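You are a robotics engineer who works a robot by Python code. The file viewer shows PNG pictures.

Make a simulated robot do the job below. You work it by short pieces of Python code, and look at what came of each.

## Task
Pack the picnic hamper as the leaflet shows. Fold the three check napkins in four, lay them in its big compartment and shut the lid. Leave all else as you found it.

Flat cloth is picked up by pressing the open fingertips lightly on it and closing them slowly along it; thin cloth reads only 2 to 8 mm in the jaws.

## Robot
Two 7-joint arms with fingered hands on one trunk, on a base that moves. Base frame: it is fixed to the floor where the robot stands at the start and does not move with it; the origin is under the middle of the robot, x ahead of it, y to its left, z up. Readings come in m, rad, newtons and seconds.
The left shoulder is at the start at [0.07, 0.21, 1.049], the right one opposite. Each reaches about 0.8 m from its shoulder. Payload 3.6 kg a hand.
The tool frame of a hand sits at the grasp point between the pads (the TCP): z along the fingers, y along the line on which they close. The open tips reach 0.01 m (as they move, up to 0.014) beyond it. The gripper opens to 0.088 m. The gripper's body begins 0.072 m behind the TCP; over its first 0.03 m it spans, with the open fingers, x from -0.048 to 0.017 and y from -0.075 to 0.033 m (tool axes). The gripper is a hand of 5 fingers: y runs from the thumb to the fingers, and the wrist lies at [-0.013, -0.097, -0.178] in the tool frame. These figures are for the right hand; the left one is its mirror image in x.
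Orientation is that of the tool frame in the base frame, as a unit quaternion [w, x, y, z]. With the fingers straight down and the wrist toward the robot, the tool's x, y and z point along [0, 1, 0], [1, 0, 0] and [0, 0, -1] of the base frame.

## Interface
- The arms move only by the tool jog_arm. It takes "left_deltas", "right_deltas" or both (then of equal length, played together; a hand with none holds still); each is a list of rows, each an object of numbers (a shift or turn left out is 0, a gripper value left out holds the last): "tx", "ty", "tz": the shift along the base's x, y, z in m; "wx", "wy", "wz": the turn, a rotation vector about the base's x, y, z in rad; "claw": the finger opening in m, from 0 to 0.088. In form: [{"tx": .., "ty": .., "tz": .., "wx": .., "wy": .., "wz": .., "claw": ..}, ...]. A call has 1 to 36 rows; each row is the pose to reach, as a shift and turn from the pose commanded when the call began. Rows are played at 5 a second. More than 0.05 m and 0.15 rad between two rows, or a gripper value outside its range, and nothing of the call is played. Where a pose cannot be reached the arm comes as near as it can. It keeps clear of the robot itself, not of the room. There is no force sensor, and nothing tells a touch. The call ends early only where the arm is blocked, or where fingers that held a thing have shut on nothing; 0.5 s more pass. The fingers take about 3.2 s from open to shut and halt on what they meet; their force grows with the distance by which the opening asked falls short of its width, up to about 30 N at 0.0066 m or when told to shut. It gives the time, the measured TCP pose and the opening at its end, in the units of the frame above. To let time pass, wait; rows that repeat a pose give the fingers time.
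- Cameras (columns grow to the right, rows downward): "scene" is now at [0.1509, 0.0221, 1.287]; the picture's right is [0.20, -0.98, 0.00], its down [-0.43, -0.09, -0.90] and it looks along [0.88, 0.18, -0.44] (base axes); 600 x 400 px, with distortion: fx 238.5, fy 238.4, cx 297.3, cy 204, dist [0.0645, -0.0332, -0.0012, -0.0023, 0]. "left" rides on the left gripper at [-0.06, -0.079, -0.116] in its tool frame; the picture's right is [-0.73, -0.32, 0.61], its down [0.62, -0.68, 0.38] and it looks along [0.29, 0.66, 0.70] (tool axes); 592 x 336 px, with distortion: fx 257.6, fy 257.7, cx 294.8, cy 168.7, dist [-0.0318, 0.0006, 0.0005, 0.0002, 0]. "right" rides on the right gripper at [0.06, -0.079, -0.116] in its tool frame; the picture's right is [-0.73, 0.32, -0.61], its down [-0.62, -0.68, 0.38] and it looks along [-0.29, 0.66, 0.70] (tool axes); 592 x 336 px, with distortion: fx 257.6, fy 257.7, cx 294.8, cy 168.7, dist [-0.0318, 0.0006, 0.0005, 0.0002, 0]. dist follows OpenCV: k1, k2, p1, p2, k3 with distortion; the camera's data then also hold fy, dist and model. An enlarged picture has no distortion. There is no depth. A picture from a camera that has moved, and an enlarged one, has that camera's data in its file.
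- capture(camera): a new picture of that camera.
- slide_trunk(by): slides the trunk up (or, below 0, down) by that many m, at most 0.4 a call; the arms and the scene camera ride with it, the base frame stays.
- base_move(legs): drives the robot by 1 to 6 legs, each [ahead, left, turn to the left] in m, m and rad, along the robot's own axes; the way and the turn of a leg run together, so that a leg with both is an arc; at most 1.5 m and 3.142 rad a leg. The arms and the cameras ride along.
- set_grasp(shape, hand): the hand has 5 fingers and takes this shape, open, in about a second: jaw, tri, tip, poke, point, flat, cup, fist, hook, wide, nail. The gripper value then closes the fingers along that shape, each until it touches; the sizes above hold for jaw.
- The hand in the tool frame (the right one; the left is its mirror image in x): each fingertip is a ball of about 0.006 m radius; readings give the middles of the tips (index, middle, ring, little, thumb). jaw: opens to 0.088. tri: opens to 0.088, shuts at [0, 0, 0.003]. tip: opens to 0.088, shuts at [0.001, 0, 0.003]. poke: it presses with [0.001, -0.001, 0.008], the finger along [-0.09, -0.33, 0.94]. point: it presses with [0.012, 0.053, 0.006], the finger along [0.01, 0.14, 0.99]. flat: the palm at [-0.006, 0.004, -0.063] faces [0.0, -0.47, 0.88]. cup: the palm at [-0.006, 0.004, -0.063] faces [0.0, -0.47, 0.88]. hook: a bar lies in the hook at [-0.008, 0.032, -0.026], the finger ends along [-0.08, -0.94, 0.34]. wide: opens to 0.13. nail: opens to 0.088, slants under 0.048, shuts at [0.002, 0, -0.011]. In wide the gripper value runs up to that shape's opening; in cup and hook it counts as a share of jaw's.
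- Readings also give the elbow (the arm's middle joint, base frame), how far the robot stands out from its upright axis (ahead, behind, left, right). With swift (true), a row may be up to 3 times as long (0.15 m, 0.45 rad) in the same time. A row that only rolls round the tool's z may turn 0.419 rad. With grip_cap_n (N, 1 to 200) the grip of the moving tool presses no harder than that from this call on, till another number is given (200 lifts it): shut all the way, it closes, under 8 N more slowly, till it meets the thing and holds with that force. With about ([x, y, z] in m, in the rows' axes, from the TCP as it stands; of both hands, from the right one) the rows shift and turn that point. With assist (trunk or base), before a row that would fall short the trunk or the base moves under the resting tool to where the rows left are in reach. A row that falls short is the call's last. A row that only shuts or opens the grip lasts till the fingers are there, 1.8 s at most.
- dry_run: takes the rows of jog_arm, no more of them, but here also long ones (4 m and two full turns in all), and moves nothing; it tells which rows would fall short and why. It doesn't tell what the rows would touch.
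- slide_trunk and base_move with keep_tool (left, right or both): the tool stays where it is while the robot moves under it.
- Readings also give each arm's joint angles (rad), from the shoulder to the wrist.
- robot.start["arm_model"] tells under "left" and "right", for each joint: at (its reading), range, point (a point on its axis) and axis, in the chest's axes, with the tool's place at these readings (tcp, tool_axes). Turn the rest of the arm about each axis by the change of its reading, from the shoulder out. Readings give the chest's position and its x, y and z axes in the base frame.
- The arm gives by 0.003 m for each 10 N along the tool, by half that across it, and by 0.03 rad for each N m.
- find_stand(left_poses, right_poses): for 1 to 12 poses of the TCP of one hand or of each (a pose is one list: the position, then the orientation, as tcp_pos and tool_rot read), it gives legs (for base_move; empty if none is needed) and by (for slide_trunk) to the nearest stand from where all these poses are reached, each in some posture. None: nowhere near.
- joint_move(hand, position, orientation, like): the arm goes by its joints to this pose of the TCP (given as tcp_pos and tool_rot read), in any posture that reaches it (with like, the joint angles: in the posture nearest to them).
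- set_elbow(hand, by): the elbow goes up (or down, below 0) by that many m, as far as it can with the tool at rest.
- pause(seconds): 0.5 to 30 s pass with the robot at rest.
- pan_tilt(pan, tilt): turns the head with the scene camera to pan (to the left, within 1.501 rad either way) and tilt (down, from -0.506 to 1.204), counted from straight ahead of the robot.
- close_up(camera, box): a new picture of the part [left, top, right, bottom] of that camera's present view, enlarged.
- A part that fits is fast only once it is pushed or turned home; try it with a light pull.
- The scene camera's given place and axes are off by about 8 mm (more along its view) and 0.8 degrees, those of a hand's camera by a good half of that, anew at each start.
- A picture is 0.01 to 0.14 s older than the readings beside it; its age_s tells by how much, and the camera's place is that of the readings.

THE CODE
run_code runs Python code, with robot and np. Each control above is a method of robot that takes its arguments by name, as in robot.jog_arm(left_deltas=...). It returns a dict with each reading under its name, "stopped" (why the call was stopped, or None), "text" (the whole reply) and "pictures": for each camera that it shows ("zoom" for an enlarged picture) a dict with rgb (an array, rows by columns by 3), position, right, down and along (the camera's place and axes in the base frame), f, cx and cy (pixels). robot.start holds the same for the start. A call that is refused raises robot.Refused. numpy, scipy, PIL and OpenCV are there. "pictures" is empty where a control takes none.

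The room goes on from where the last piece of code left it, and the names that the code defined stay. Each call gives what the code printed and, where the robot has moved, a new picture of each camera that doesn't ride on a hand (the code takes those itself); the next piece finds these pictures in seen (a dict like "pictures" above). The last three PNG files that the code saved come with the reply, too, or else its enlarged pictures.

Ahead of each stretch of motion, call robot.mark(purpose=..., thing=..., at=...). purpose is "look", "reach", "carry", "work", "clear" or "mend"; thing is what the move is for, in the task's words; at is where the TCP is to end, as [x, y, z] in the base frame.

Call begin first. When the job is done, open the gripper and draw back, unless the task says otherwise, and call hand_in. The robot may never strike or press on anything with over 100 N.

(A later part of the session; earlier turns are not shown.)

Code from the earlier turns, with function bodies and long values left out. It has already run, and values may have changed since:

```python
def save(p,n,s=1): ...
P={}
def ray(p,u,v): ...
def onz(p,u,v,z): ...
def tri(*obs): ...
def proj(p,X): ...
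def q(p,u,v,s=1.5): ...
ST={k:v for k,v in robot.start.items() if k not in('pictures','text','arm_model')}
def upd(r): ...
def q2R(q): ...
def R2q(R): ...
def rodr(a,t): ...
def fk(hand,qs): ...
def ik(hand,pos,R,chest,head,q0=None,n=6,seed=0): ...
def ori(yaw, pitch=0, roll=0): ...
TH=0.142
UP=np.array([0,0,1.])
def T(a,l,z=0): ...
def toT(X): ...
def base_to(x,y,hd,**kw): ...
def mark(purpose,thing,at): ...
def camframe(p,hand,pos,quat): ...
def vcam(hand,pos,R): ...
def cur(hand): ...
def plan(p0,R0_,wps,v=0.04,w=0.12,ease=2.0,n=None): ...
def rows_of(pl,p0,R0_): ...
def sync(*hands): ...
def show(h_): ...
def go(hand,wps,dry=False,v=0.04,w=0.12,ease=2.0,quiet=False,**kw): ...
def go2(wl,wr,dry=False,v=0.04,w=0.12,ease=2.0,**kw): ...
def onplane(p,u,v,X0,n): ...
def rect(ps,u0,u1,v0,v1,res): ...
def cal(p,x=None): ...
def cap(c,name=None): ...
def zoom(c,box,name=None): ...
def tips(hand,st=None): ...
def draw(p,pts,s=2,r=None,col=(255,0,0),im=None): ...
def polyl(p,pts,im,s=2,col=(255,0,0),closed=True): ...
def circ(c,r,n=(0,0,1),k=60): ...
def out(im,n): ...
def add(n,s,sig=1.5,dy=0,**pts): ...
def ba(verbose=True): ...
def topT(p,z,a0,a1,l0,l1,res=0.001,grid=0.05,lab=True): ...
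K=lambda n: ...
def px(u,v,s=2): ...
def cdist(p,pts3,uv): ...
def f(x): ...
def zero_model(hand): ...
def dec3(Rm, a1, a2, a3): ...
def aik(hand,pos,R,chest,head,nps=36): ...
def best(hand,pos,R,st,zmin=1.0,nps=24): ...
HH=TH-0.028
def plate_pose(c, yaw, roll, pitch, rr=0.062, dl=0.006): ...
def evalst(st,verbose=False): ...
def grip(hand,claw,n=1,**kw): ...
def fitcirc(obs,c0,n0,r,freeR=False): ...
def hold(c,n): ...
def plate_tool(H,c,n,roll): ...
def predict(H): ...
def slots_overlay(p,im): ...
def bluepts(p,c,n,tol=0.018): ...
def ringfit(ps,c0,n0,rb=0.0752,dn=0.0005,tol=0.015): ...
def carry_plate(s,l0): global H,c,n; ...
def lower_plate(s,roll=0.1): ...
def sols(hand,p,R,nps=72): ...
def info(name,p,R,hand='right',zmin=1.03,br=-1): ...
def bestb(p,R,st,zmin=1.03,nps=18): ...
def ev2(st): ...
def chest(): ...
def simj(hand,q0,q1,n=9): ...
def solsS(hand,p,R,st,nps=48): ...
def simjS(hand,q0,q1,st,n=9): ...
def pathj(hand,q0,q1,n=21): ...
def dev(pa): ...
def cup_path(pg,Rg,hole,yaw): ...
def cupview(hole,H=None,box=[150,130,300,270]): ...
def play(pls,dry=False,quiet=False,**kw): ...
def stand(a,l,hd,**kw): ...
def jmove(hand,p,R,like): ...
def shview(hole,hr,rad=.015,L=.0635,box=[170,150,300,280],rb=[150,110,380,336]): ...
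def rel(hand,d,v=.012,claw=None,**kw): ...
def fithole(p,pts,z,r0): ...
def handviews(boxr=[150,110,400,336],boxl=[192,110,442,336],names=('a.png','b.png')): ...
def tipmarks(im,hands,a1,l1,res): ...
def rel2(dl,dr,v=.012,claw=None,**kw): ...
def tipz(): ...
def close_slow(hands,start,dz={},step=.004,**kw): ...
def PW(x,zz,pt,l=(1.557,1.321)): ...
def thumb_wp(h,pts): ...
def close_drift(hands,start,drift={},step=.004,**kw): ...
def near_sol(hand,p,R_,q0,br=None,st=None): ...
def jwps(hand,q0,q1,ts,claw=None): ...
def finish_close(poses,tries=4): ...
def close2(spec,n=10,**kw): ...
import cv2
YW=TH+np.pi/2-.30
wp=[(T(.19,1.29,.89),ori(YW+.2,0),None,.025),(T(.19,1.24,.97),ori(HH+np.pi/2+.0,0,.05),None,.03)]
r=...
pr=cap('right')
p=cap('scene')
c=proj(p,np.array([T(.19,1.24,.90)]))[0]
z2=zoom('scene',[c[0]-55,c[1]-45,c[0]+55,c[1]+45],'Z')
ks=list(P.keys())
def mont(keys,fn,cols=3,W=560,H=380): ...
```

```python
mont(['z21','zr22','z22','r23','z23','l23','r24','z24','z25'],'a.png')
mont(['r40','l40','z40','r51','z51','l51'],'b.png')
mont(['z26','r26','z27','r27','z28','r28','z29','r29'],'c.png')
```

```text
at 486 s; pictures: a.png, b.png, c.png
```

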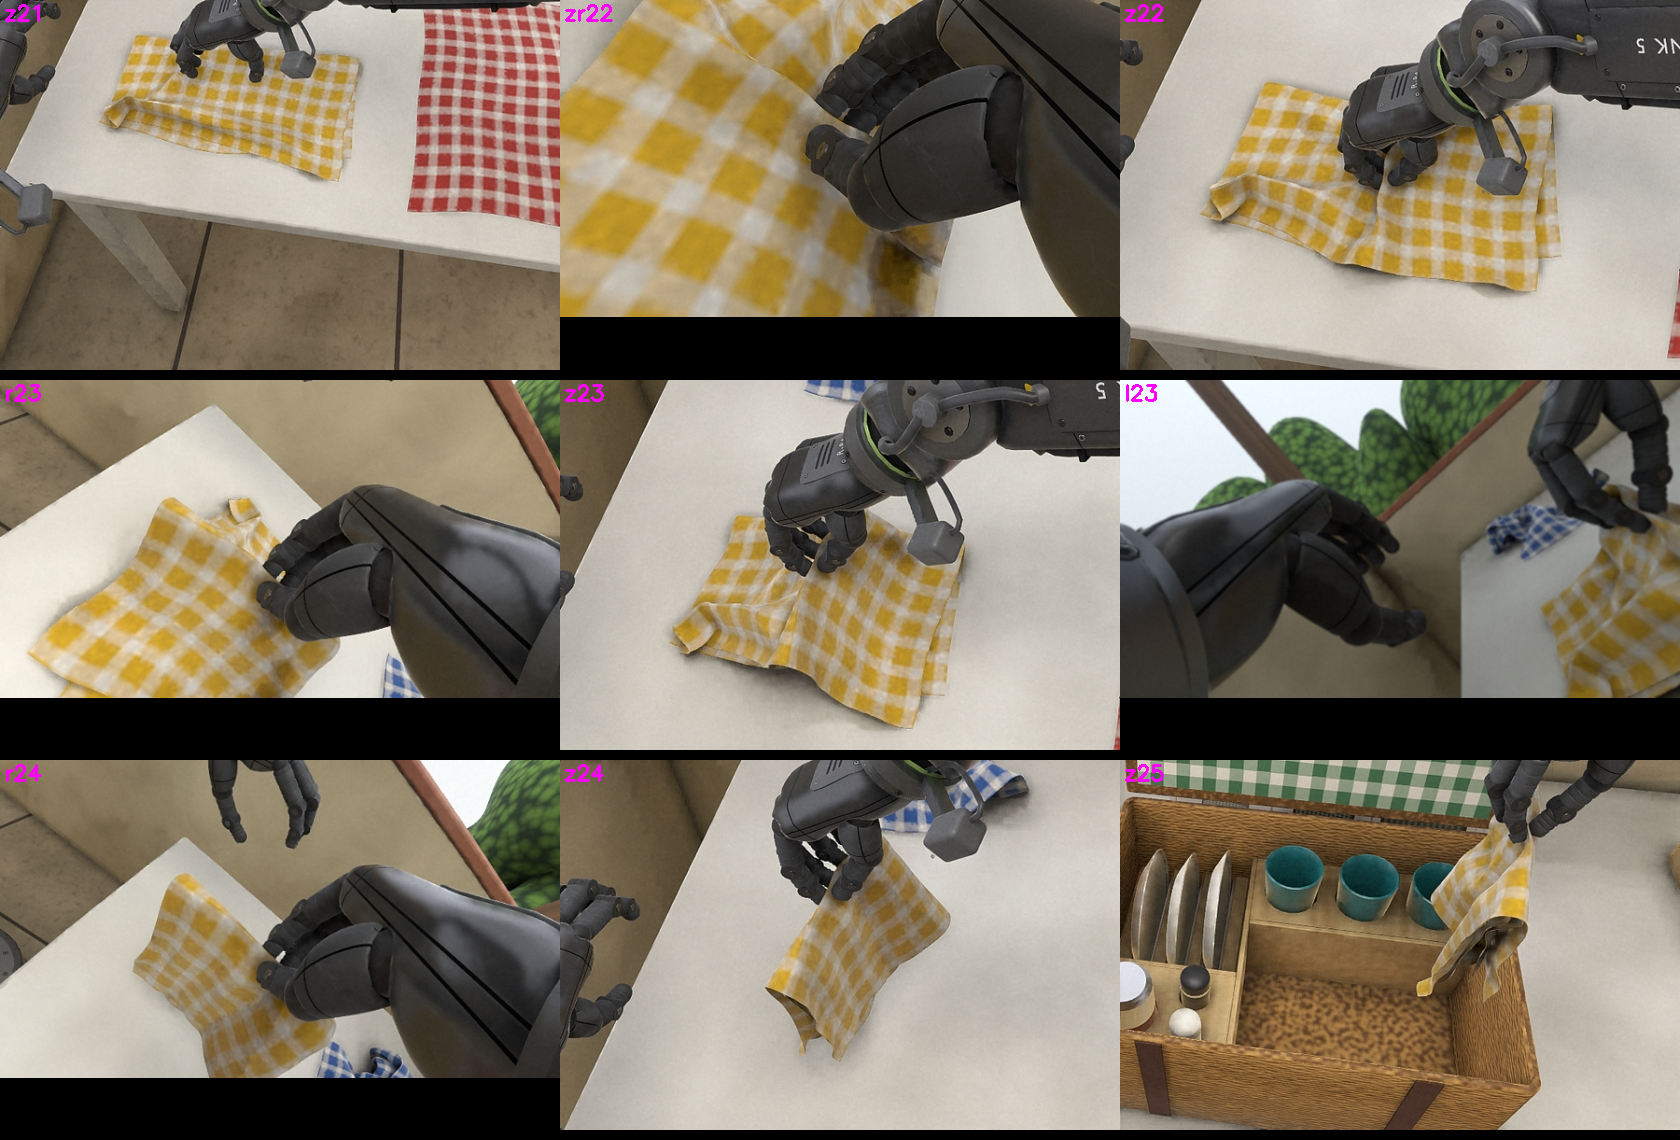

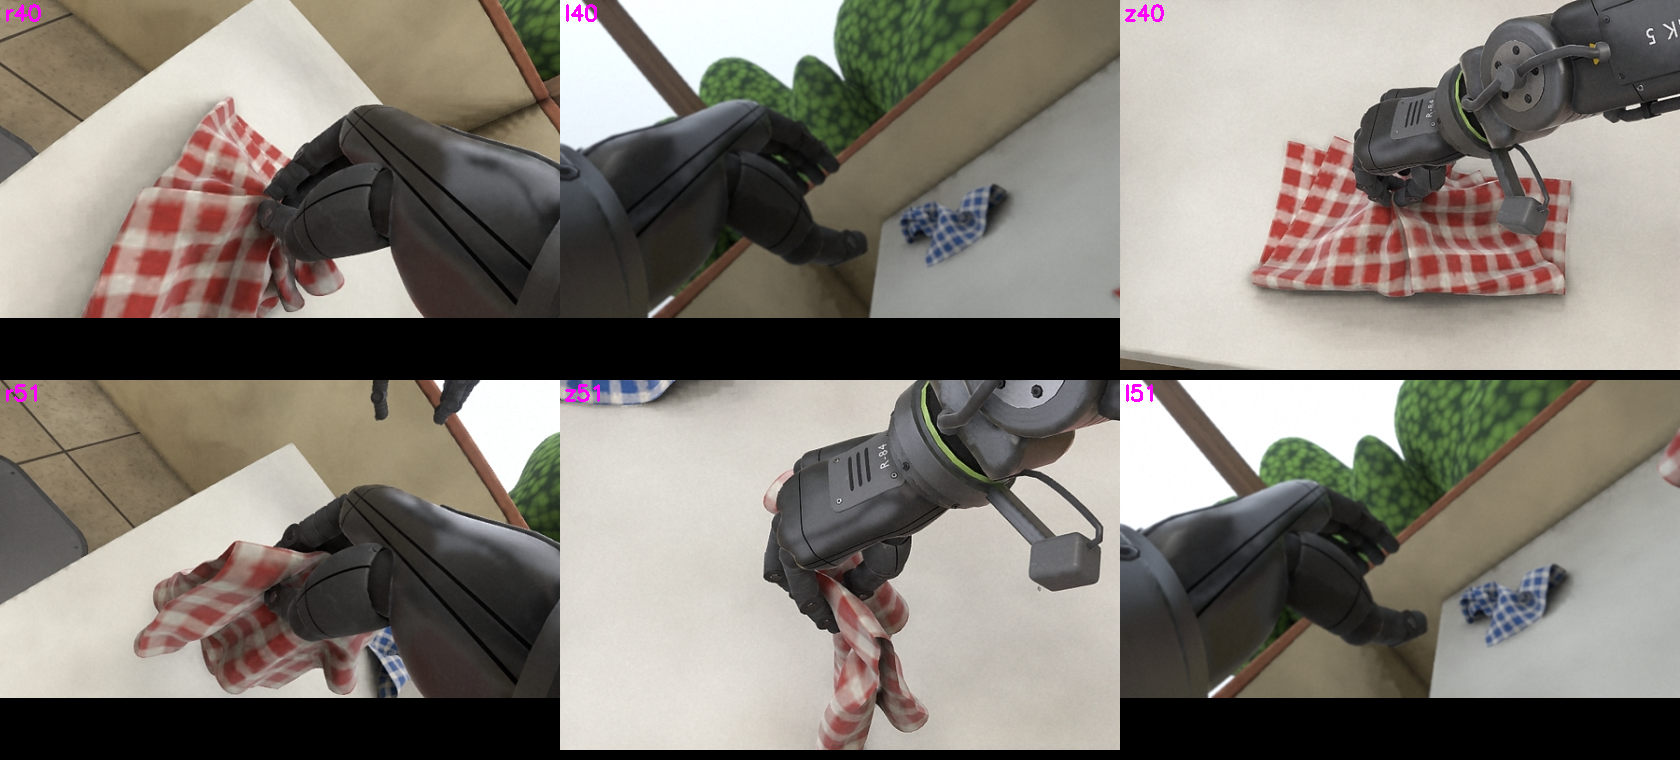

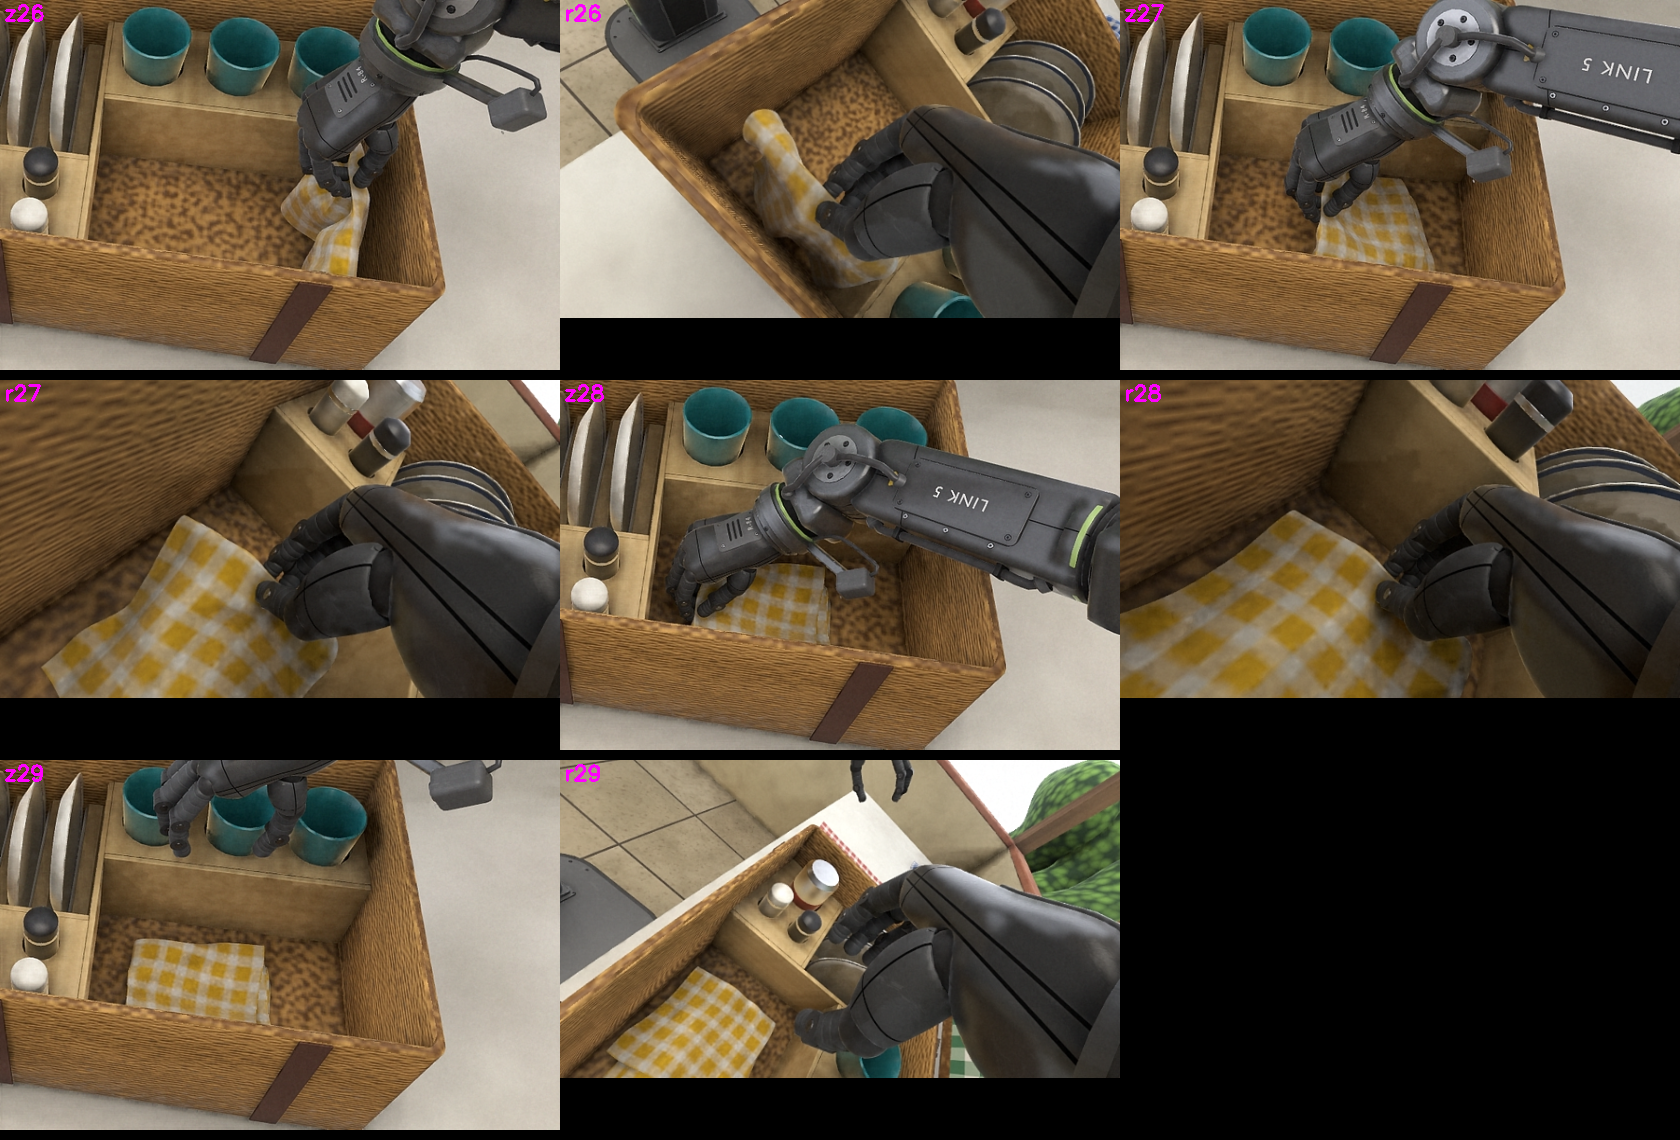

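```python
import linecache
fns=[k for k in linecache.cache.keys() if k.startswith('<')]
print(fns[-5:],len(fns), topT.__code__.co_filename)
for k in ks[-135:-98]:
    st=P[k]['st']; print(k,round(st.get('time',st.get('t',0))),np.round(toT(np.array(st['right_tcp_pos'])),3),st['right_finger_gap'],np.round(toT(np.array(st['left_tcp_pos'])),3),st['left_finger_gap'])
```

```text
[] 0 code18
z6 274 [0.188 1.339 0.771] 0.0065 [0.201 1.575 0.772] 0.0027
r7 275 [0.188 1.339 0.772] 0.0279 [0.202 1.575 0.772] 0.0292
l7 275 [0.188 1.339 0.772] 0.0279 [0.202 1.575 0.772] 0.0292
z7 275 [0.188 1.339 0.772] 0.0279 [0.202 1.575 0.772] 0.0292
zr7 275 [0.188 1.339 0.772] 0.0279 [0.202 1.575 0.772] 0.0292
zl7 275 [0.188 1.339 0.772] 0.0279 [0.202 1.575 0.772] 0.0292
zr8 277 [0.227 1.339 0.772] 0.0279 [0.243 1.575 0.771] 0.0292
zl8 277 [0.227 1.339 0.772] 0.0279 [0.243 1.575 0.771] 0.0292
r9 279 [0.188 1.339 0.772] 0.0292 [0.199 1.576 0.771] 0.0299
l9 279 [0.188 1.339 0.772] 0.0292 [0.199 1.576 0.771] 0.0299
z9 279 [0.188 1.339 0.772] 0.0292 [0.199 1.576 0.771] 0.0299
zr9 279 [0.188 1.339 0.772] 0.0292 [0.199 1.576 0.771] 0.0299
zr9b 279 [0.188 1.339 0.772] 0.0292 [0.199 1.576 0.771] 0.0299
zb9 279 [0.188 1.339 0.772] 0.0292 [0.199 1.576 0.771] 0.0299
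r10 283 [0.118 1.345 0.785] 0.0449 [0.118 1.572 0.785] 0.0452
l10 283 [0.118 1.345 0.785] 0.0449 [0.118 1.572 0.785] 0.0452
z10 283 [0.118 1.345 0.785] 0.0449 [0.118 1.572 0.785] 0.0452
r11 287 [0.117 1.368 0.76 ] 0.0065 [0.106 1.566 0.76 ] 0.0
l11 287 [0.117 1.368 0.76 ] 0.0065 [0.106 1.566 0.76 ] 0.0
z11 287 [0.117 1.368 0.76 ] 0.0065 [0.106 1.566 0.76 ] 0.0
zl11 287 [0.117 1.368 0.76 ] 0.0065 [0.106 1.566 0.76 ] 0.0
zs11 287 [0.117 1.368 0.76 ] 0.0065 [0.106 1.566 0.76 ] 0.0
zr11 287 [0.117 1.368 0.76 ] 0.0065 [0.106 1.566 0.76 ] 0.0
zl11b 287 [0.117 1.368 0.76 ] 0.0065 [0.106 1.566 0.76 ] 0.0
zl12 302 [0.117 1.367 0.761] 0.0061 [0.104 1.56  0.761] 0.0411
zl13 309 [0.117 1.368 0.76 ] 0.0058 [0.104 1.56  0.76 ] 0.0058
r14 312 [0.128 1.35  0.841] 0.0044 [0.125 1.56  0.83 ] 0.0037
l14 312 [0.128 1.35  0.841] 0.0044 [0.125 1.56  0.83 ] 0.0037
z14 312 [0.128 1.35  0.841] 0.0044 [0.125 1.56  0.83 ] 0.0037
r15 315 [0.145 1.343 1.046] 0.002 [0.145 1.565 1.022] 0.002
l15 315 [0.145 1.343 1.046] 0.002 [0.145 1.565 1.022] 0.002
z15 315 [0.145 1.343 1.046] 0.002 [0.145 1.565 1.022] 0.002
zr15 315 [0.145 1.343 1.046] 0.002 [0.145 1.565 1.022] 0.002
zs15 315 [0.145 1.343 1.046] 0.002 [0.145 1.565 1.022] 0.002
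r16 322 [0.286 1.344 0.874] 0.002 [0.285 1.565 0.851] 0.002
l16 322 [0.286 1.344 0.874] 0.002 [0.285 1.565 0.851] 0.002
z16 322 [0.286 1.344 0.874] 0.002 [0.285 1.565 0.851] 0.002
at 486 s; pictures: none, as the robot has not moved
```

```python
mont(['z15','z16','z17','z18','r18','z20'],'a.png')
p=cap('scene'); c=proj(p,np.array([T(.2,1.26,.80)]))[0]
z2=zoom('scene',[c[0]-45,c[1]-40,c[0]+45,c[1]+30],'Z')
out(topT(z2,0.753,0.08,0.36,1.12,1.42,res=0.0004,grid=0.05),'b.png')
zr=zoom('right',[90,170,390,336],'Zr'); out(zr['rgb'],'c.png')
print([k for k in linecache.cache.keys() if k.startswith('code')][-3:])
```

```text
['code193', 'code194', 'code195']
at 487 s; pictures: a.png, b.png, c.png
```

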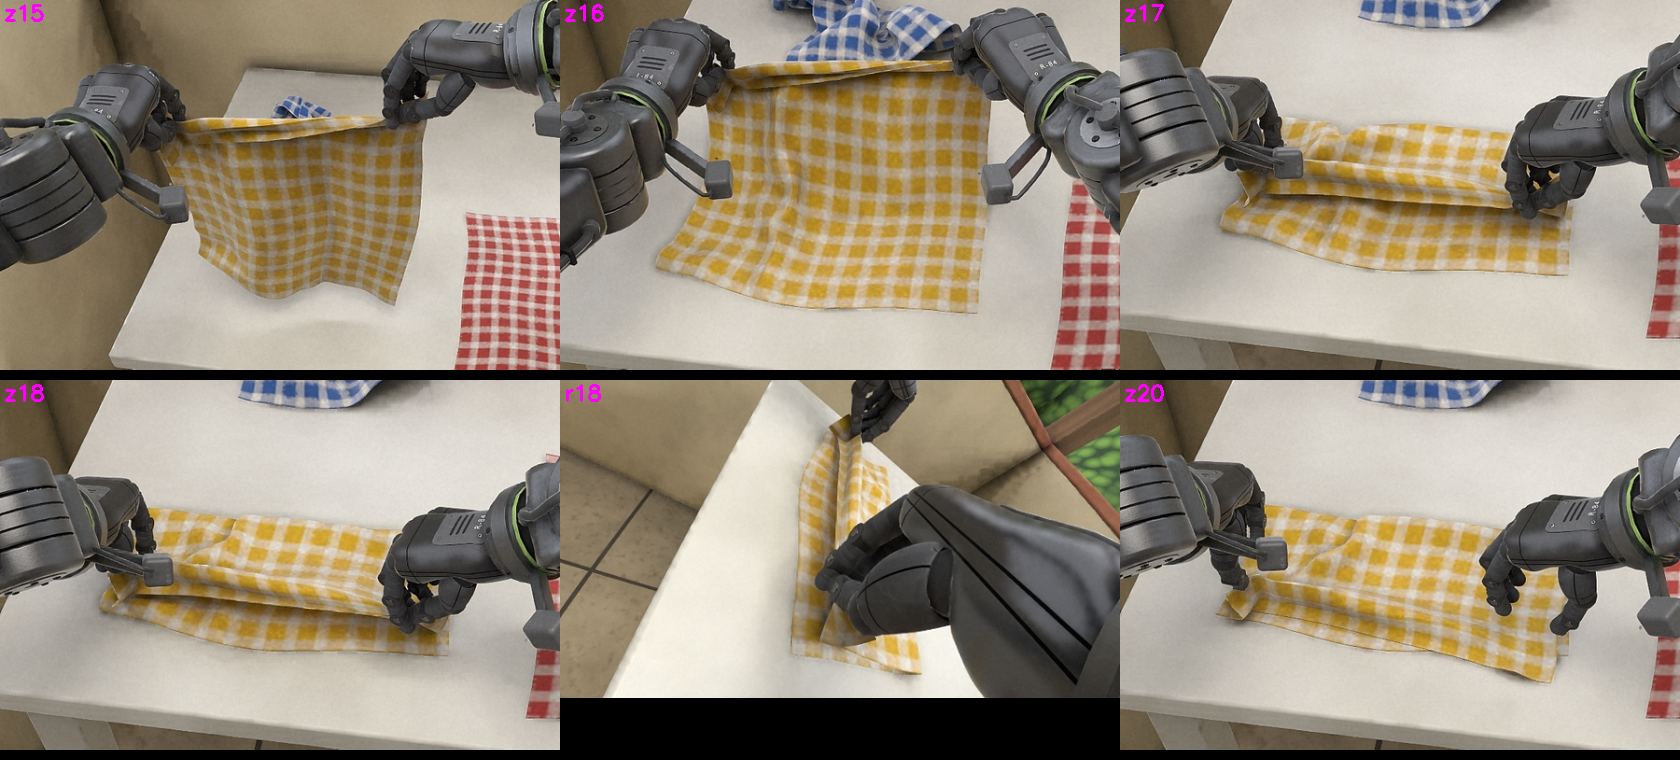

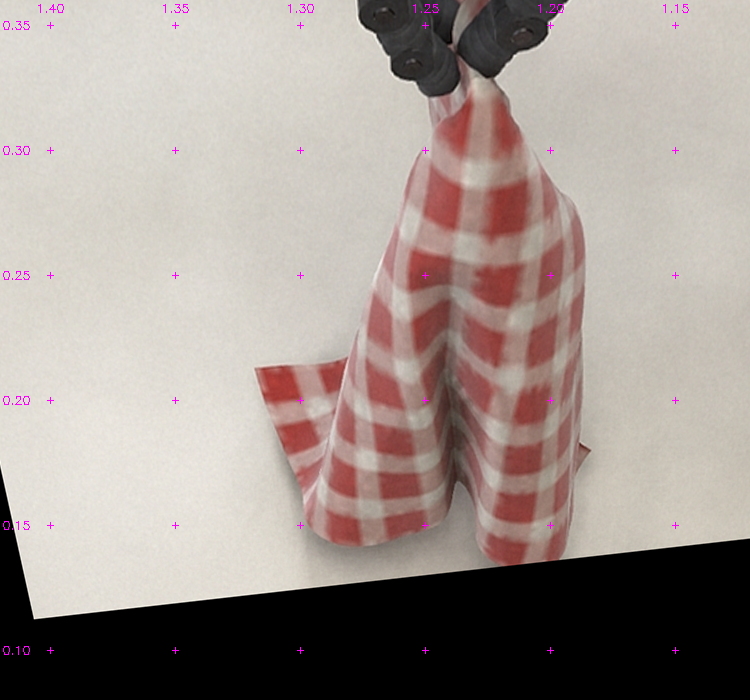

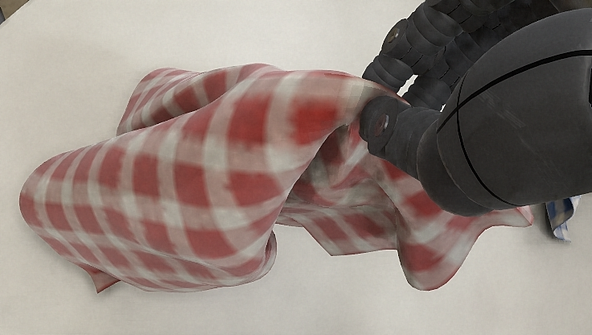

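```python
src={k:''.join(linecache.cache[k][2]) for k in linecache.cache if k.startswith('code')}
for tag in ["'z16'","'z17'","'z18'","'r19'","'z20'","'z21'","'z22'","'z23'","'z39'","'z46'"]:
    for k,s in src.items():
        if tag in s and int(k[4:])<188:
            print('#####',k,tag); print(s[:1500]); break
```

```text
##### code127 'z16'
mark('work','yellow check napkin (lay the lower half flat)',wr[-1][0])
r=go2(wl,wr,v=.022)
pr=cap('right','r16'); pl=cap('left','l16')
save(pr,'a.png',2)
z=zoom('scene',[205,125,355,225],'z16'); save(z,'b.png',2)
im=topT(z,.753,0.03,0.40,1.24,1.66,res=.0005,grid=.05); out(tipmarks(im,['left','right'],.40,1.66,.0005),'c.png')

##### code128 'z17'
wl=[(T(0.293,1.573,0.838),ori(TH-.1,.72)),(T(0.25,1.574,0.826),ori(TH-.05,.55)),(T(0.21,1.574,0.805),ori(TH,.3)),(T(0.182,1.574,0.785),ori(TH+.05,.12))]
wr=[(T(0.291,1.343,0.861),ori(TH+.5,.75)),(T(0.24,1.343,0.846),ori(TH+.7,.55)),(T(0.195,1.344,0.815),ori(TH+1.0,.3)),(T(0.162,1.345,0.787),ori(TH+1.25,.12))]
r=go2(wl,wr,dry=True,v=.015)
if 'every row is in reach' in r['text']:
    mark('work','yellow check napkin (first fold)',wr[-1][0])
    r=go2(wl,wr,v=.015)
    pr=cap('right','r17'); pl=cap('left','l17')
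    save(pr,'a.png',2); save(pl,'b.png',2)
    z=zoom('scene',[205,140,345,233],'z17'); save(z,'c.png',2)

##### code130 'z18'
RLc,RRc=CMD['left'][1],CMD['right'][1]
wl=[(T(0.158,1.575,0.787),RLc)]; wr=[(T(0.124,1.343,0.791),RRc)]
r=go2(wl,wr,v=.012)
pr=cap('right','r18'); z=zoom('scene',[205,140,345,233],'z18')
save(pr,'a.png',2)
im=topT(z,.757,0.08,0.34,1.26,1.66,res=.0004,grid=.025); out(tipmarks(im,['left','right'],.34,1.66,.0004),'b.png')
print('NR',np.round(toT(onz(pr,*px(368,556),.753)),3))

##### code131 'r19'
r=go2([(T(0.156,1.574,0.769),RLc)],[(T(0.122,1.349,0.771),RRc)],v=.008)
pr=cap('right','r19'); save(pr,'a.png',2)
mark('clear','yellow check napkin',T(0.122,1.349,0.81))
pl_,pr_=CMD['left'][0],CMD['right'][0]
r=play({'left':[(pl_+d*UP,RLc,.03) for d in (0.001,.003,.006,.012,.022,.035)],'right':[(pr_+d*UP,RRc,.03) for d in (0.001,.003,.006,.012,.022,.035)]})
pr=cap('right','r20'); save(pr,'b.png',2); z=zoom('scene',[205,140,345,233],'z20')
im=topT(z,.757,0.08,0.34,1.26,1.66,res=.0004,grid=.025); out(im,'c.png')

##### code131 'z20'
r=go2([(T(0.156,1.574,0.769),RLc)],[(T(0.122,1.349,0.771),RRc)],v=.008)
pr=cap('right','r19'); save(pr,'a.png',2)
mark('clear','yellow check napkin',T(0.122,1.349,0.81))
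pl_,pr_=CMD['left'][0],CMD['right'][0]
r=play({'left':[(pl_+d*UP,RLc,.03) for d in (0.001,.003,.006,.012,.022,.035)],'right':[(pr_+d*UP,RRc,.03) for d in (0.001,.003,.006,.012,.022,.035)]})
pr=cap('right','r20'); save(pr,'b.png',2); z=zoom('scene',[205,140,345,233],'z20')
im=topT(z,.757,0.08,0.34,1.26,1.66,res=.0004,grid=.025); out(im,'c.png')

##### code134 'z21'
RC=ori(TH+np.pi/2-.02,.02)
wl=[(T(0.13,1.58,0.84),CMD['left'][1]),(T(-0.04,1.61,0.90),ori(TH,.8),.045)]
wr=[(T(0.0,1.462,0.81),RC,.055)]
r=go2(wl,wr,dry=True,v=.03)
if 'every row is in reach' in r['text']:
    mark('reach','yellow check napkin (its middle, for the second fold)',T(0.186,1.462,0.76))
    r=go2(wl,wr,v=.03)
    if r['ok']:
        r=stand(-0.28,1.323,-0.024)
        show('right')
        pr=cap('right','r21'); save(pr,'a.png',2); z=zoom('scene',[170,200,400,353],'z21'); save(z,'b.png',2)
        im=topT(z,.757,0.08,0.34,1.26,1.66,res=.0004,grid=.025); out(tipmarks(im,['right'],.34,1.66,.0004),'c.png')

##### code135 'z22'
r=go('right',[(T(0.186,1.465,0.775),RC,.055),(T(0.186,1.465,0.7595),RC,.055,.008)],v=.018)
tz=[toT(t)[2] for t in tips('right')]; print(np.round(tz,4))
if r['ok'] and abs(min(tz[:2])-tz[4])<0.0015:
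    mark('work','yellow check napkin (second fold)',T(0.186,1.465,0.93))
    r=close_drift(['right'],.055,{},grip_cap_n=20,step=.004)
    print([np.round(toT(t),4).tolist() for t in tips('right')])
zr=zoom('right',[170,130,420,336],'zr22'); out(draw(zr,tips('right'),r=.006),'a.png')
z=zoom('scene',[190,190,340,290],'z22'); save(z,'b.png',2)

##### code136 'z23'
RC0=ori(TH+np.pi/2-.02,.0)
r=go('right',[(T(0.186,1.465,0.83),RC0)],v=.012)
pr=cap('right','r23'); save(pr,'a.png',2)
z=zoom('scene',[190,175,340,275],'z23'); save(z,'b.png',2)
pl=cap('left','l23'); save(pl,'c.png',2)

##### code161 'z39'
RC2=ori(TH+np.pi/2-.05,.02)
r=go('right',[(T(0.166,1.2505,0.775),RC2,.055),(T(0.166,1.2505,0.7595),RC2,.055,.008)],v=.018)
tz=[toT(t)[2] for t in tips('right')]; print(np.round(tz,4))
if r['ok'] and abs(min(tz[:2])-tz[4])<0.0015:
    mark('work','red check napkin (second fold)',T(0.166,1.2505,0.93))
    r=close_drift(['right'],.055,{},grip_cap_n=20,step=.004)
    if r['stopped']: r=finish_close({'right':(T(0.166,1.2505,0.7595),RC2)})
    print([np.round(toT(t),4).tolist() for t in tips('right')])
zr=zoom('right',[170,130,420,336],'zr39'); out(draw(zr,tips('right'),r=.006),'a.png')
z=zoom('scene',[210,205,360,305],'z39'); save(z,'b.png',2)

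##### code171 'z46'
RC2=ori(TH+np.pi/2+.07,.02); tc=T(0.164,1.260,0.758)
r=go('right',[(tc+.016*UP,RC2,.065),(tc,RC2,.065,.008)],v=.018)
tz=[toT(t)[2] for t in tips('right')]; print(np.round(tz,4))
if r['ok'] and abs(min(tz[:2])-tz[4])<0.0015:
    mark('work','red check napkin (second fold)',T(0.166,1.23,0.93))
    r=close2({'right':(.065,-1)},n=16,grip_cap_n=20)
zr=zoom('right',[170,130,420,336],'zr46'); out(draw(zr,tips('right'),r=.006),'a.png')
z=zoom('scene',[190,200,370,320],'z46')
out(tipmarks(topT(z,.757,0.06,0.30,1.06,1.44,res=.0004,grid=.025),['right'],.30,1.44,.0004),'b.png')
at 487 s; pictures: none, as the robot has not moved
```

```python
show('left')
wr=[(T(.205,1.19,.945),ori(HH+np.pi/2,0,.02)),(T(.215,1.135,.905),ori(HH+np.pi/2,0,0))]
wl=[(T(.18,1.44,.92),ori(TH-.05,.35),.04),(T(.205,1.33,.825),ori(TH-.15,.04),.04)]
r=go2(wl,wr,dry=True,v=.03); print(r['text'][:100])
if 'every row is in reach' in r['text']:
    mark('mend','red check napkin (take a corner to spread it again)',T(.205,1.30,.76))
    r=go2(wl,wr,v=.03)
    pl=cap('left','l60'); save(pl,'a.png',2)
    p=cap('scene'); c=proj(p,np.array([T(.2,1.24,.80)]))[0]
    z2=zoom('scene',[c[0]-65,c[1]-45,c[0]+65,c[1]+42],'z60'); save(z2,'b.png',2)
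    out(tipmarks(topT(pl,0.753,0.10,0.34,1.14,1.42,res=0.0004,grid=0.05),['left'],.34,1.42,.0004),'c.png')
```

```text
left T [0.1531 1.5464 0.9885] err mm [-0.1  0.5 -0.3] rot 0.003 gap 0.0439 q [0.412, 1.538, -1.332, 2.389, -0.934, -1.103, 2.129] elbow [-0.17  1.76  1.21]
dry 12 rows: every row is in reach
left fingertips at the last pose, as now bent (base frame): [[0.722, 1.191, 0.823], [0.722, 1.205, 0.823], [0.722, 1.219, 0.826], [0.724, 1.232, 0.836], [0.665, 1.196, 0.822]]
right fingertips at the last pose, as now bent (base frame): [[0.725, 1.012, 0.902], [0.74, 1.012, 0.902], [0.754, 1.011, 0.905], [0.766, 1.013, 0.915], [0.731, 1.001, 0.904]]
every row is in reach
left fingertips at the last pose, as now bent (base frame): [[0.722, 1.191, 0.
left T [0.2049 1.3307 0.8253] err mm [-0.2  0.7  0.3] rot 0.004 gap 0.0401 q [0.731, 0.668, -1.374, 1.887, 0.192, -1.161, 1.25] elbow [-0.02  1.62  1.06]
right T [0.2153 1.1352 0.9054] err mm [0.3 0.2 0.4] rot 0.005 gap 0.0051 q [1.131, 0.747, -1.449, 1.597, -1.393, 0.944, 2.231] elbow [0.01 0.84 1.14]
at 491 s; pictures: scene, a.png, b.png, c.png
```

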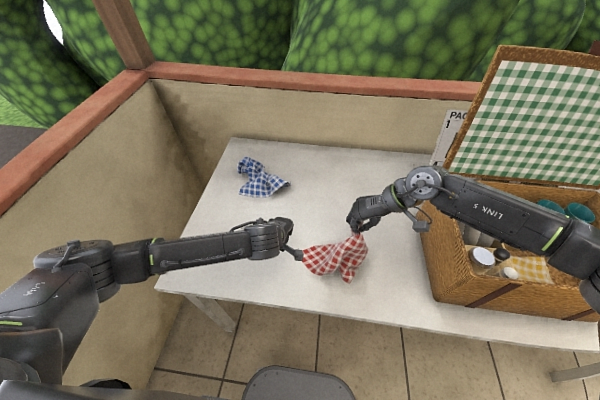

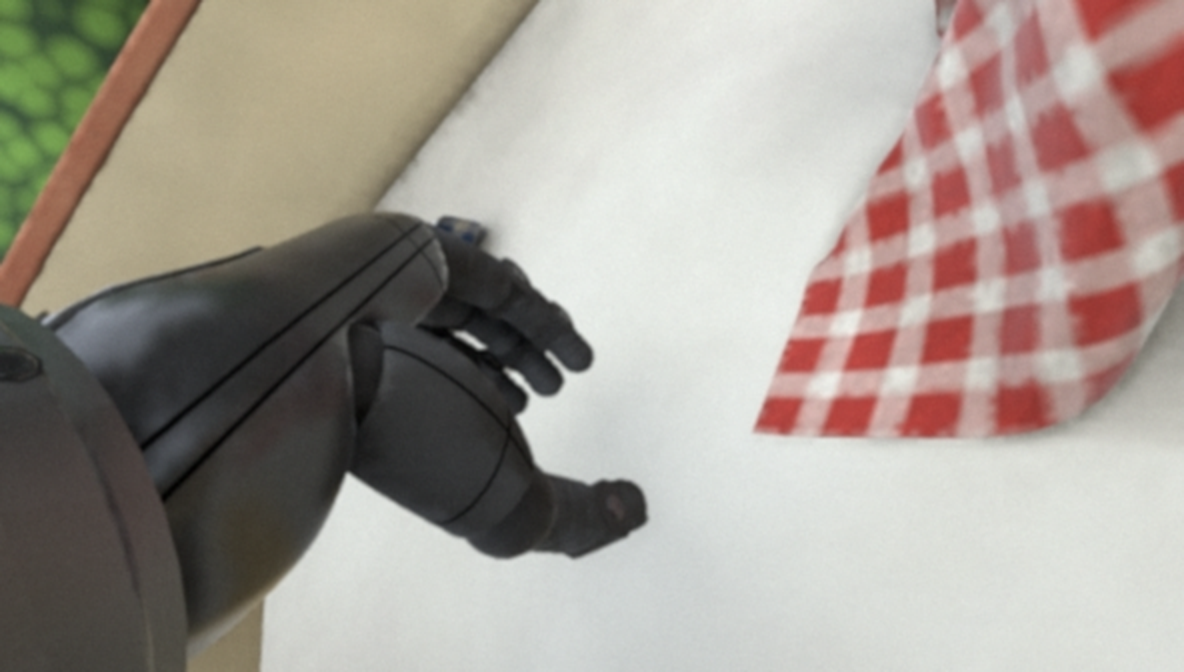

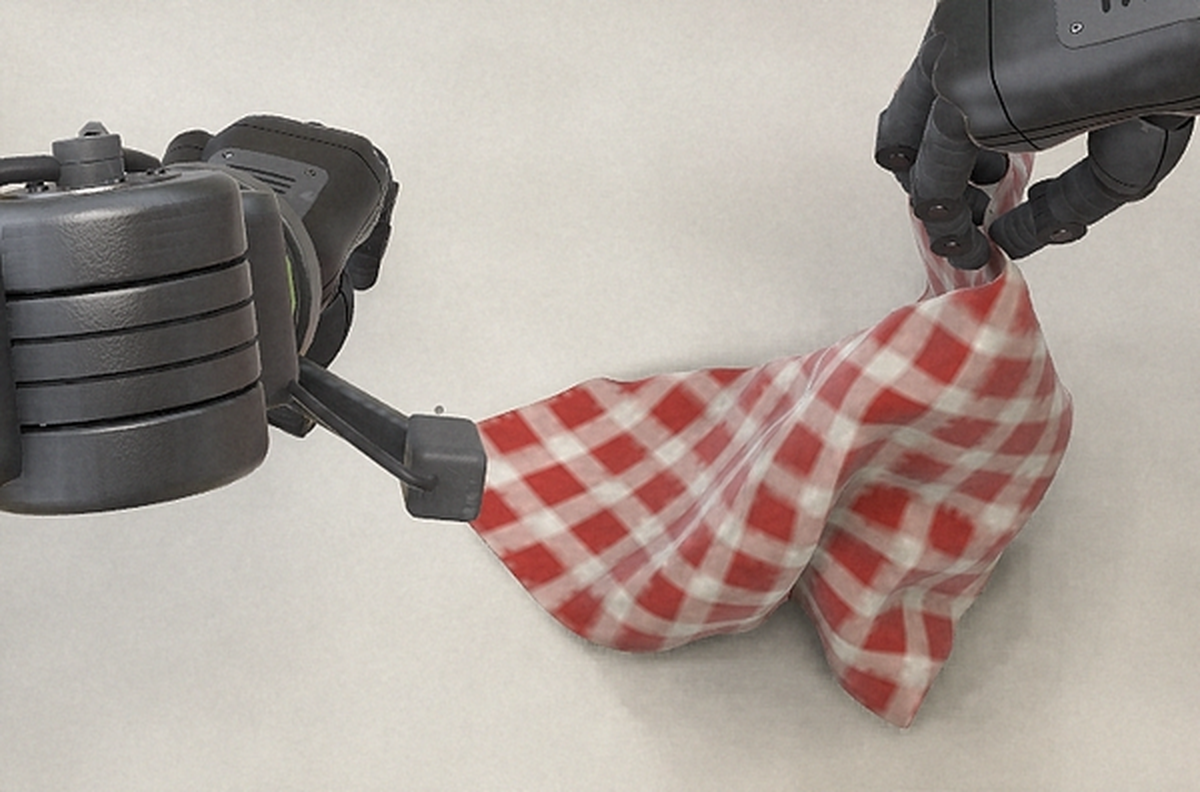

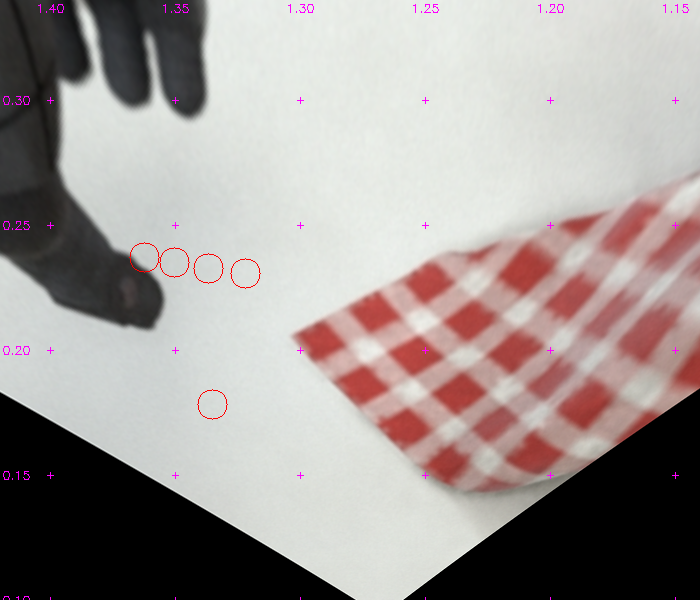

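```python
pc=T(.2008,1.2645,.7585); RL=ori(TH-.13,.02)
wl=[(T(.202,1.285,.795),RL,.034),(pc+.012*UP,RL,.034,.02),(pc,RL,.034,.008)]
r=go('left',wl,dry=True,v=.025); print(r['text'][:40])
if 'every row is in reach' in r['text']:
    mark('mend','red check napkin (take its corner)',pc)
    r=go('left',wl,v=.025); tz=[toT(t)[2] for t in tips('left')]; print(np.round(tz,4))
    z=zoom('left',[192,110,470,336],'zl61'); out(draw(z,tips('left')[[0,1,4]],r=.006),'a.png')
    if r['ok'] and abs(min(tz[:2])-tz[4])<0.0016:
        r=close2({'left':(.034,0)},n=8,grip_cap_n=15)
        z=zoom('left',[192,110,470,336],'zl62'); out(draw(z,tips('left')[[0,1,4]],r=.006),'b.png')
    z2=zoom('scene',[c[0]-65,c[1]-45,c[0]+65,c[1]+42],'z62')
    out(topT(z2,0.753,0.06,0.30,1.06,1.34,res=0.0004,grid=0.05),'c.png')
```

```text
dry 8 rows: every row is in reach
left fingertips at the last pose, as now bent (base frame): [[0.725, 1.126, 0.756], [0.725, 1.14, 0.756], [0.725, 1.154, 0.759], [0.726, 1.167, 0.769], [0.672, 1.13, 0.756]]
every row is in reach
left fingertips at
left T [0.2005 1.2644 0.7604] err mm [-0.3 -0.2  1.9] rot 0.002 gap 0.035 q [0.667, 0.412, -1.424, 1.593, 0.077, -1.119, 1.323] elbow [-0.01  1.55  1.02]
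[0.7576 0.7584 0.7613 0.771  0.7574]
left T [0.2005 1.2649 0.7599] err mm [-0.3  0.3  1.4] rot 0.004 gap 0.0078 q [0.667, 0.412, -1.424, 1.593, 0.073, -1.117, 1.325] elbow [-0.01  1.55  1.02]
left 0.0078 [[0.2092, 1.2579, 0.7569], [0.2128, 1.273, 0.7572], [0.2093, 1.2867, 0.7593], [0.2115, 1.2997, 0.7698], [0.1987, 1.2629, 0.7606]]
at 497 s; pictures: scene, a.png, b.png, c.png
```

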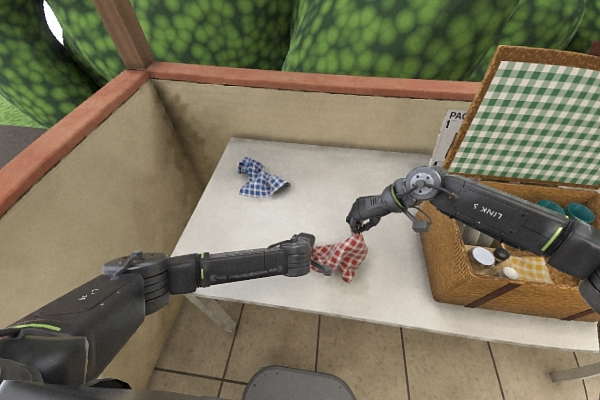

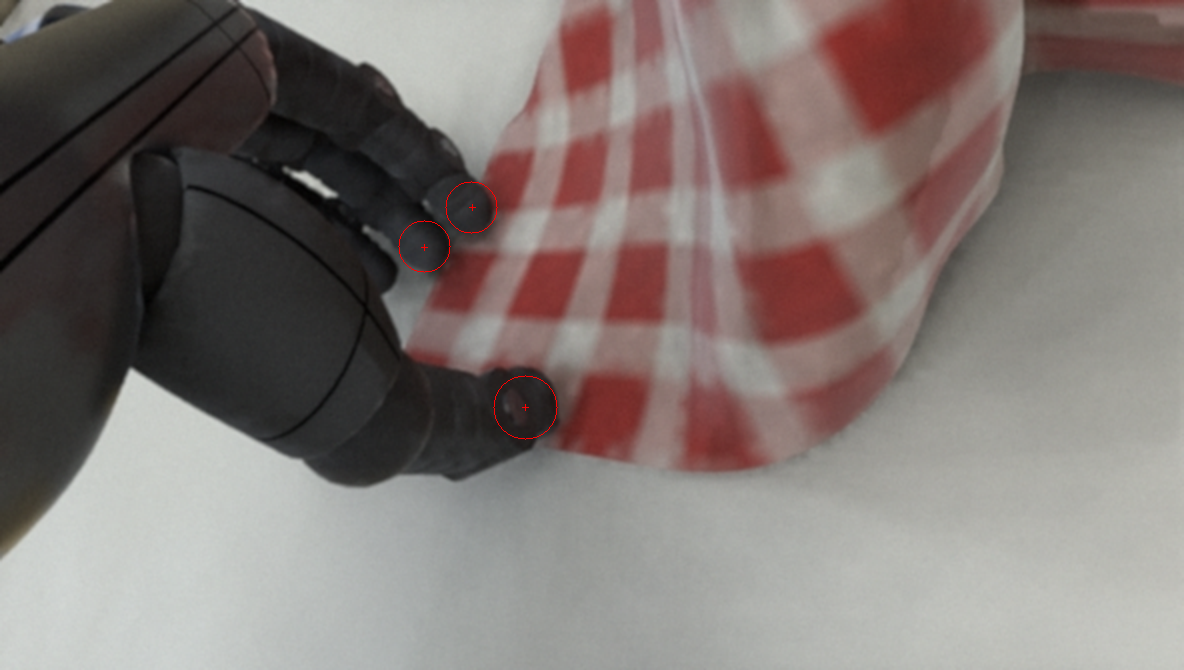

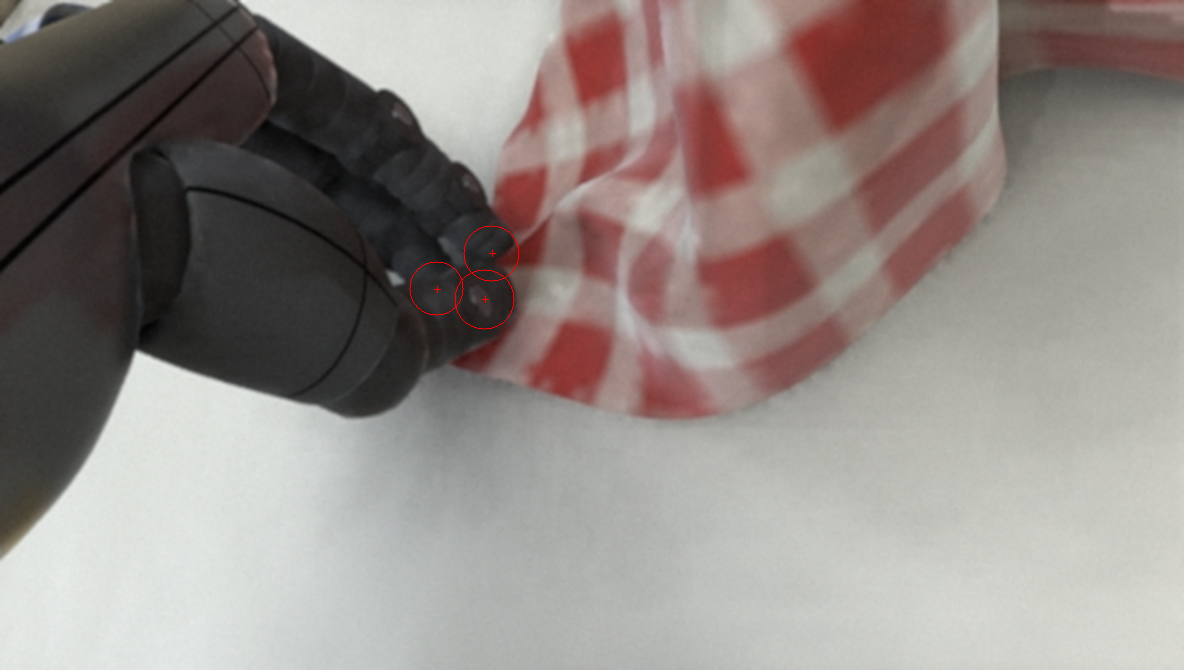

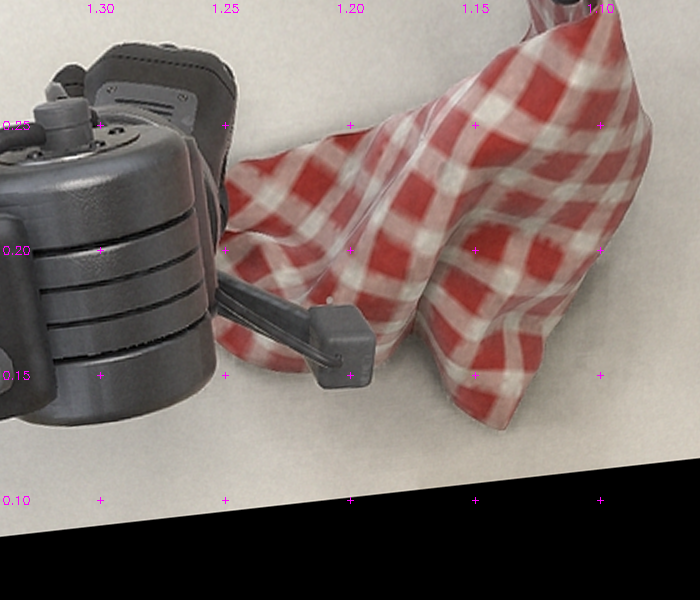

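```python
wl=[(T(.198,1.272,.80),RL,None,.015),(T(.18,1.34,.92),ori(TH-.1,.2)),(T(.165,1.385,1.015),ori(TH-.05,.4))]
wr=[(T(.21,1.14,.925),ori(HH+np.pi/2-.1,.03),None,.015),(T(.2,1.158,.975),ori(TH+1.3,.15)),(T(.195,1.168,1.02),ori(TH+1.1,.25))]
r=go2(wl,wr,dry=True,v=.03); print(r['text'][:100])
if 'every row is in reach' in r['text']:
    mark('mend','red check napkin (spread it)',wl[-1][0])
    r=go2(wl,wr,v=.03)
    p=cap('scene'); c=proj(p,np.array([T(.18,1.27,.90)]))[0]
    z2=zoom('scene',[c[0]-90,c[1]-65,c[0]+90,c[1]+55],'z63'); save(z2,'b.png',2)
    save(cap('left','l63'),'a.png',2); save(cap('right','r63'),'c.png',2)
```

```text
dry 14 rows: left hand would fall short: row 14 (row 14: joint 4, 6 at its end (1 is at the shoulder); short by 0.008 m and 0.017 rad; the last pose is in reach with the trunk moved by 0.05 m; with assist the robot looks for a place from which the rows are in reach)
left fingertips at the last pose, as now bent (base frame): [[0.657, 1.24, 1.016], [0.656, 1.255, 1.016], [0.65, 1.268, 1.017], [0.645, 1.281, 1.027], [0.645, 1.243, 1.016]]
right fingertips at the last pose, as now bent (base frame): [[0.705, 1.044, 1.019], [0.719, 1.038, 1.019], [0.73, 1.03, 1.021], [0.741, 1.025, 1.031], [0.706, 1.031, 1.018
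left hand would fall short: row 14 (row 14: joint 4, 6 at its end (1 is at the shoulder); short by 0
at 497 s; pictures: scene
```

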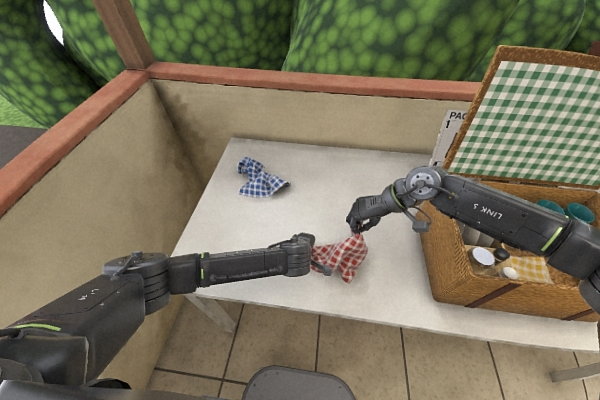

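```python
wl=[(T(.198,1.272,.80),RL,None,.015),(T(.185,1.34,.915),ori(TH-.1,.3)),(T(.175,1.385,1.005),ori(TH-.05,.65))]
wr=[(T(.21,1.14,.925),ori(HH+np.pi/2-.1,.03),None,.015),(T(.2,1.158,.97),ori(TH+1.3,.15)),(T(.195,1.168,1.01),ori(TH+1.1,.3))]
r=go2(wl,wr,dry=True,v=.03,quiet=True); print(r['text'][:100])
if 'every row is in reach' in r['text']:
    mark('mend','red check napkin (spread it)',wl[-1][0])
    r=go2(wl,wr,v=.03)
    p=cap('scene'); c=proj(p,np.array([T(.18,1.27,.90)]))[0]
    z2=zoom('scene',[c[0]-90,c[1]-65,c[0]+90,c[1]+55],'z63'); save(z2,'b.png',2)
    save(cap('left','l63'),'a.png',2); save(cap('right','r63'),'c.png',2)
```

```text
dry 13 rows: every row is in reach
left fingertips at the last pose, as now bent (base frame): [[0.666, 1.241, 1.009], [0.665, 1.256, 1.009], [0.659, 1.27, 1.009], [0.652, 1.282, 1.017], [0.655, 1.244, 1.005]]
right fingertips at the last pose, as now bent (base frame): [[0.705, 1.044, 1.01], [0.719, 1.038, 1.009], [0.73, 1.03, 1.011], [0.741, 1.024, 1.021], [0.706, 1.032, 1.008]]
every row is in reach
left fingertips at the last pose, as now bent (base frame): [[0.666, 1.241, 1.
left T [0.1753 1.3855 1.0053] err mm [0.3 0.6 0.3] rot 0.005 gap 0.0051 q [0.569, 0.974, -1.237, 2.484, -0.443, -1.382, 1.436] elbow [-0.08  1.69  1.08]
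right T [0.1954 1.1684 1.0105] err mm [0.4 0.5 0.5] rot 0.006 gap 0.0051 q [0.979, 0.937, -1.168, 2.059, -1.808, 0.712, 3.014] elbow [-0.04  0.8   1.14]
at 500 s; pictures: scene, b.png, a.png, c.png
```

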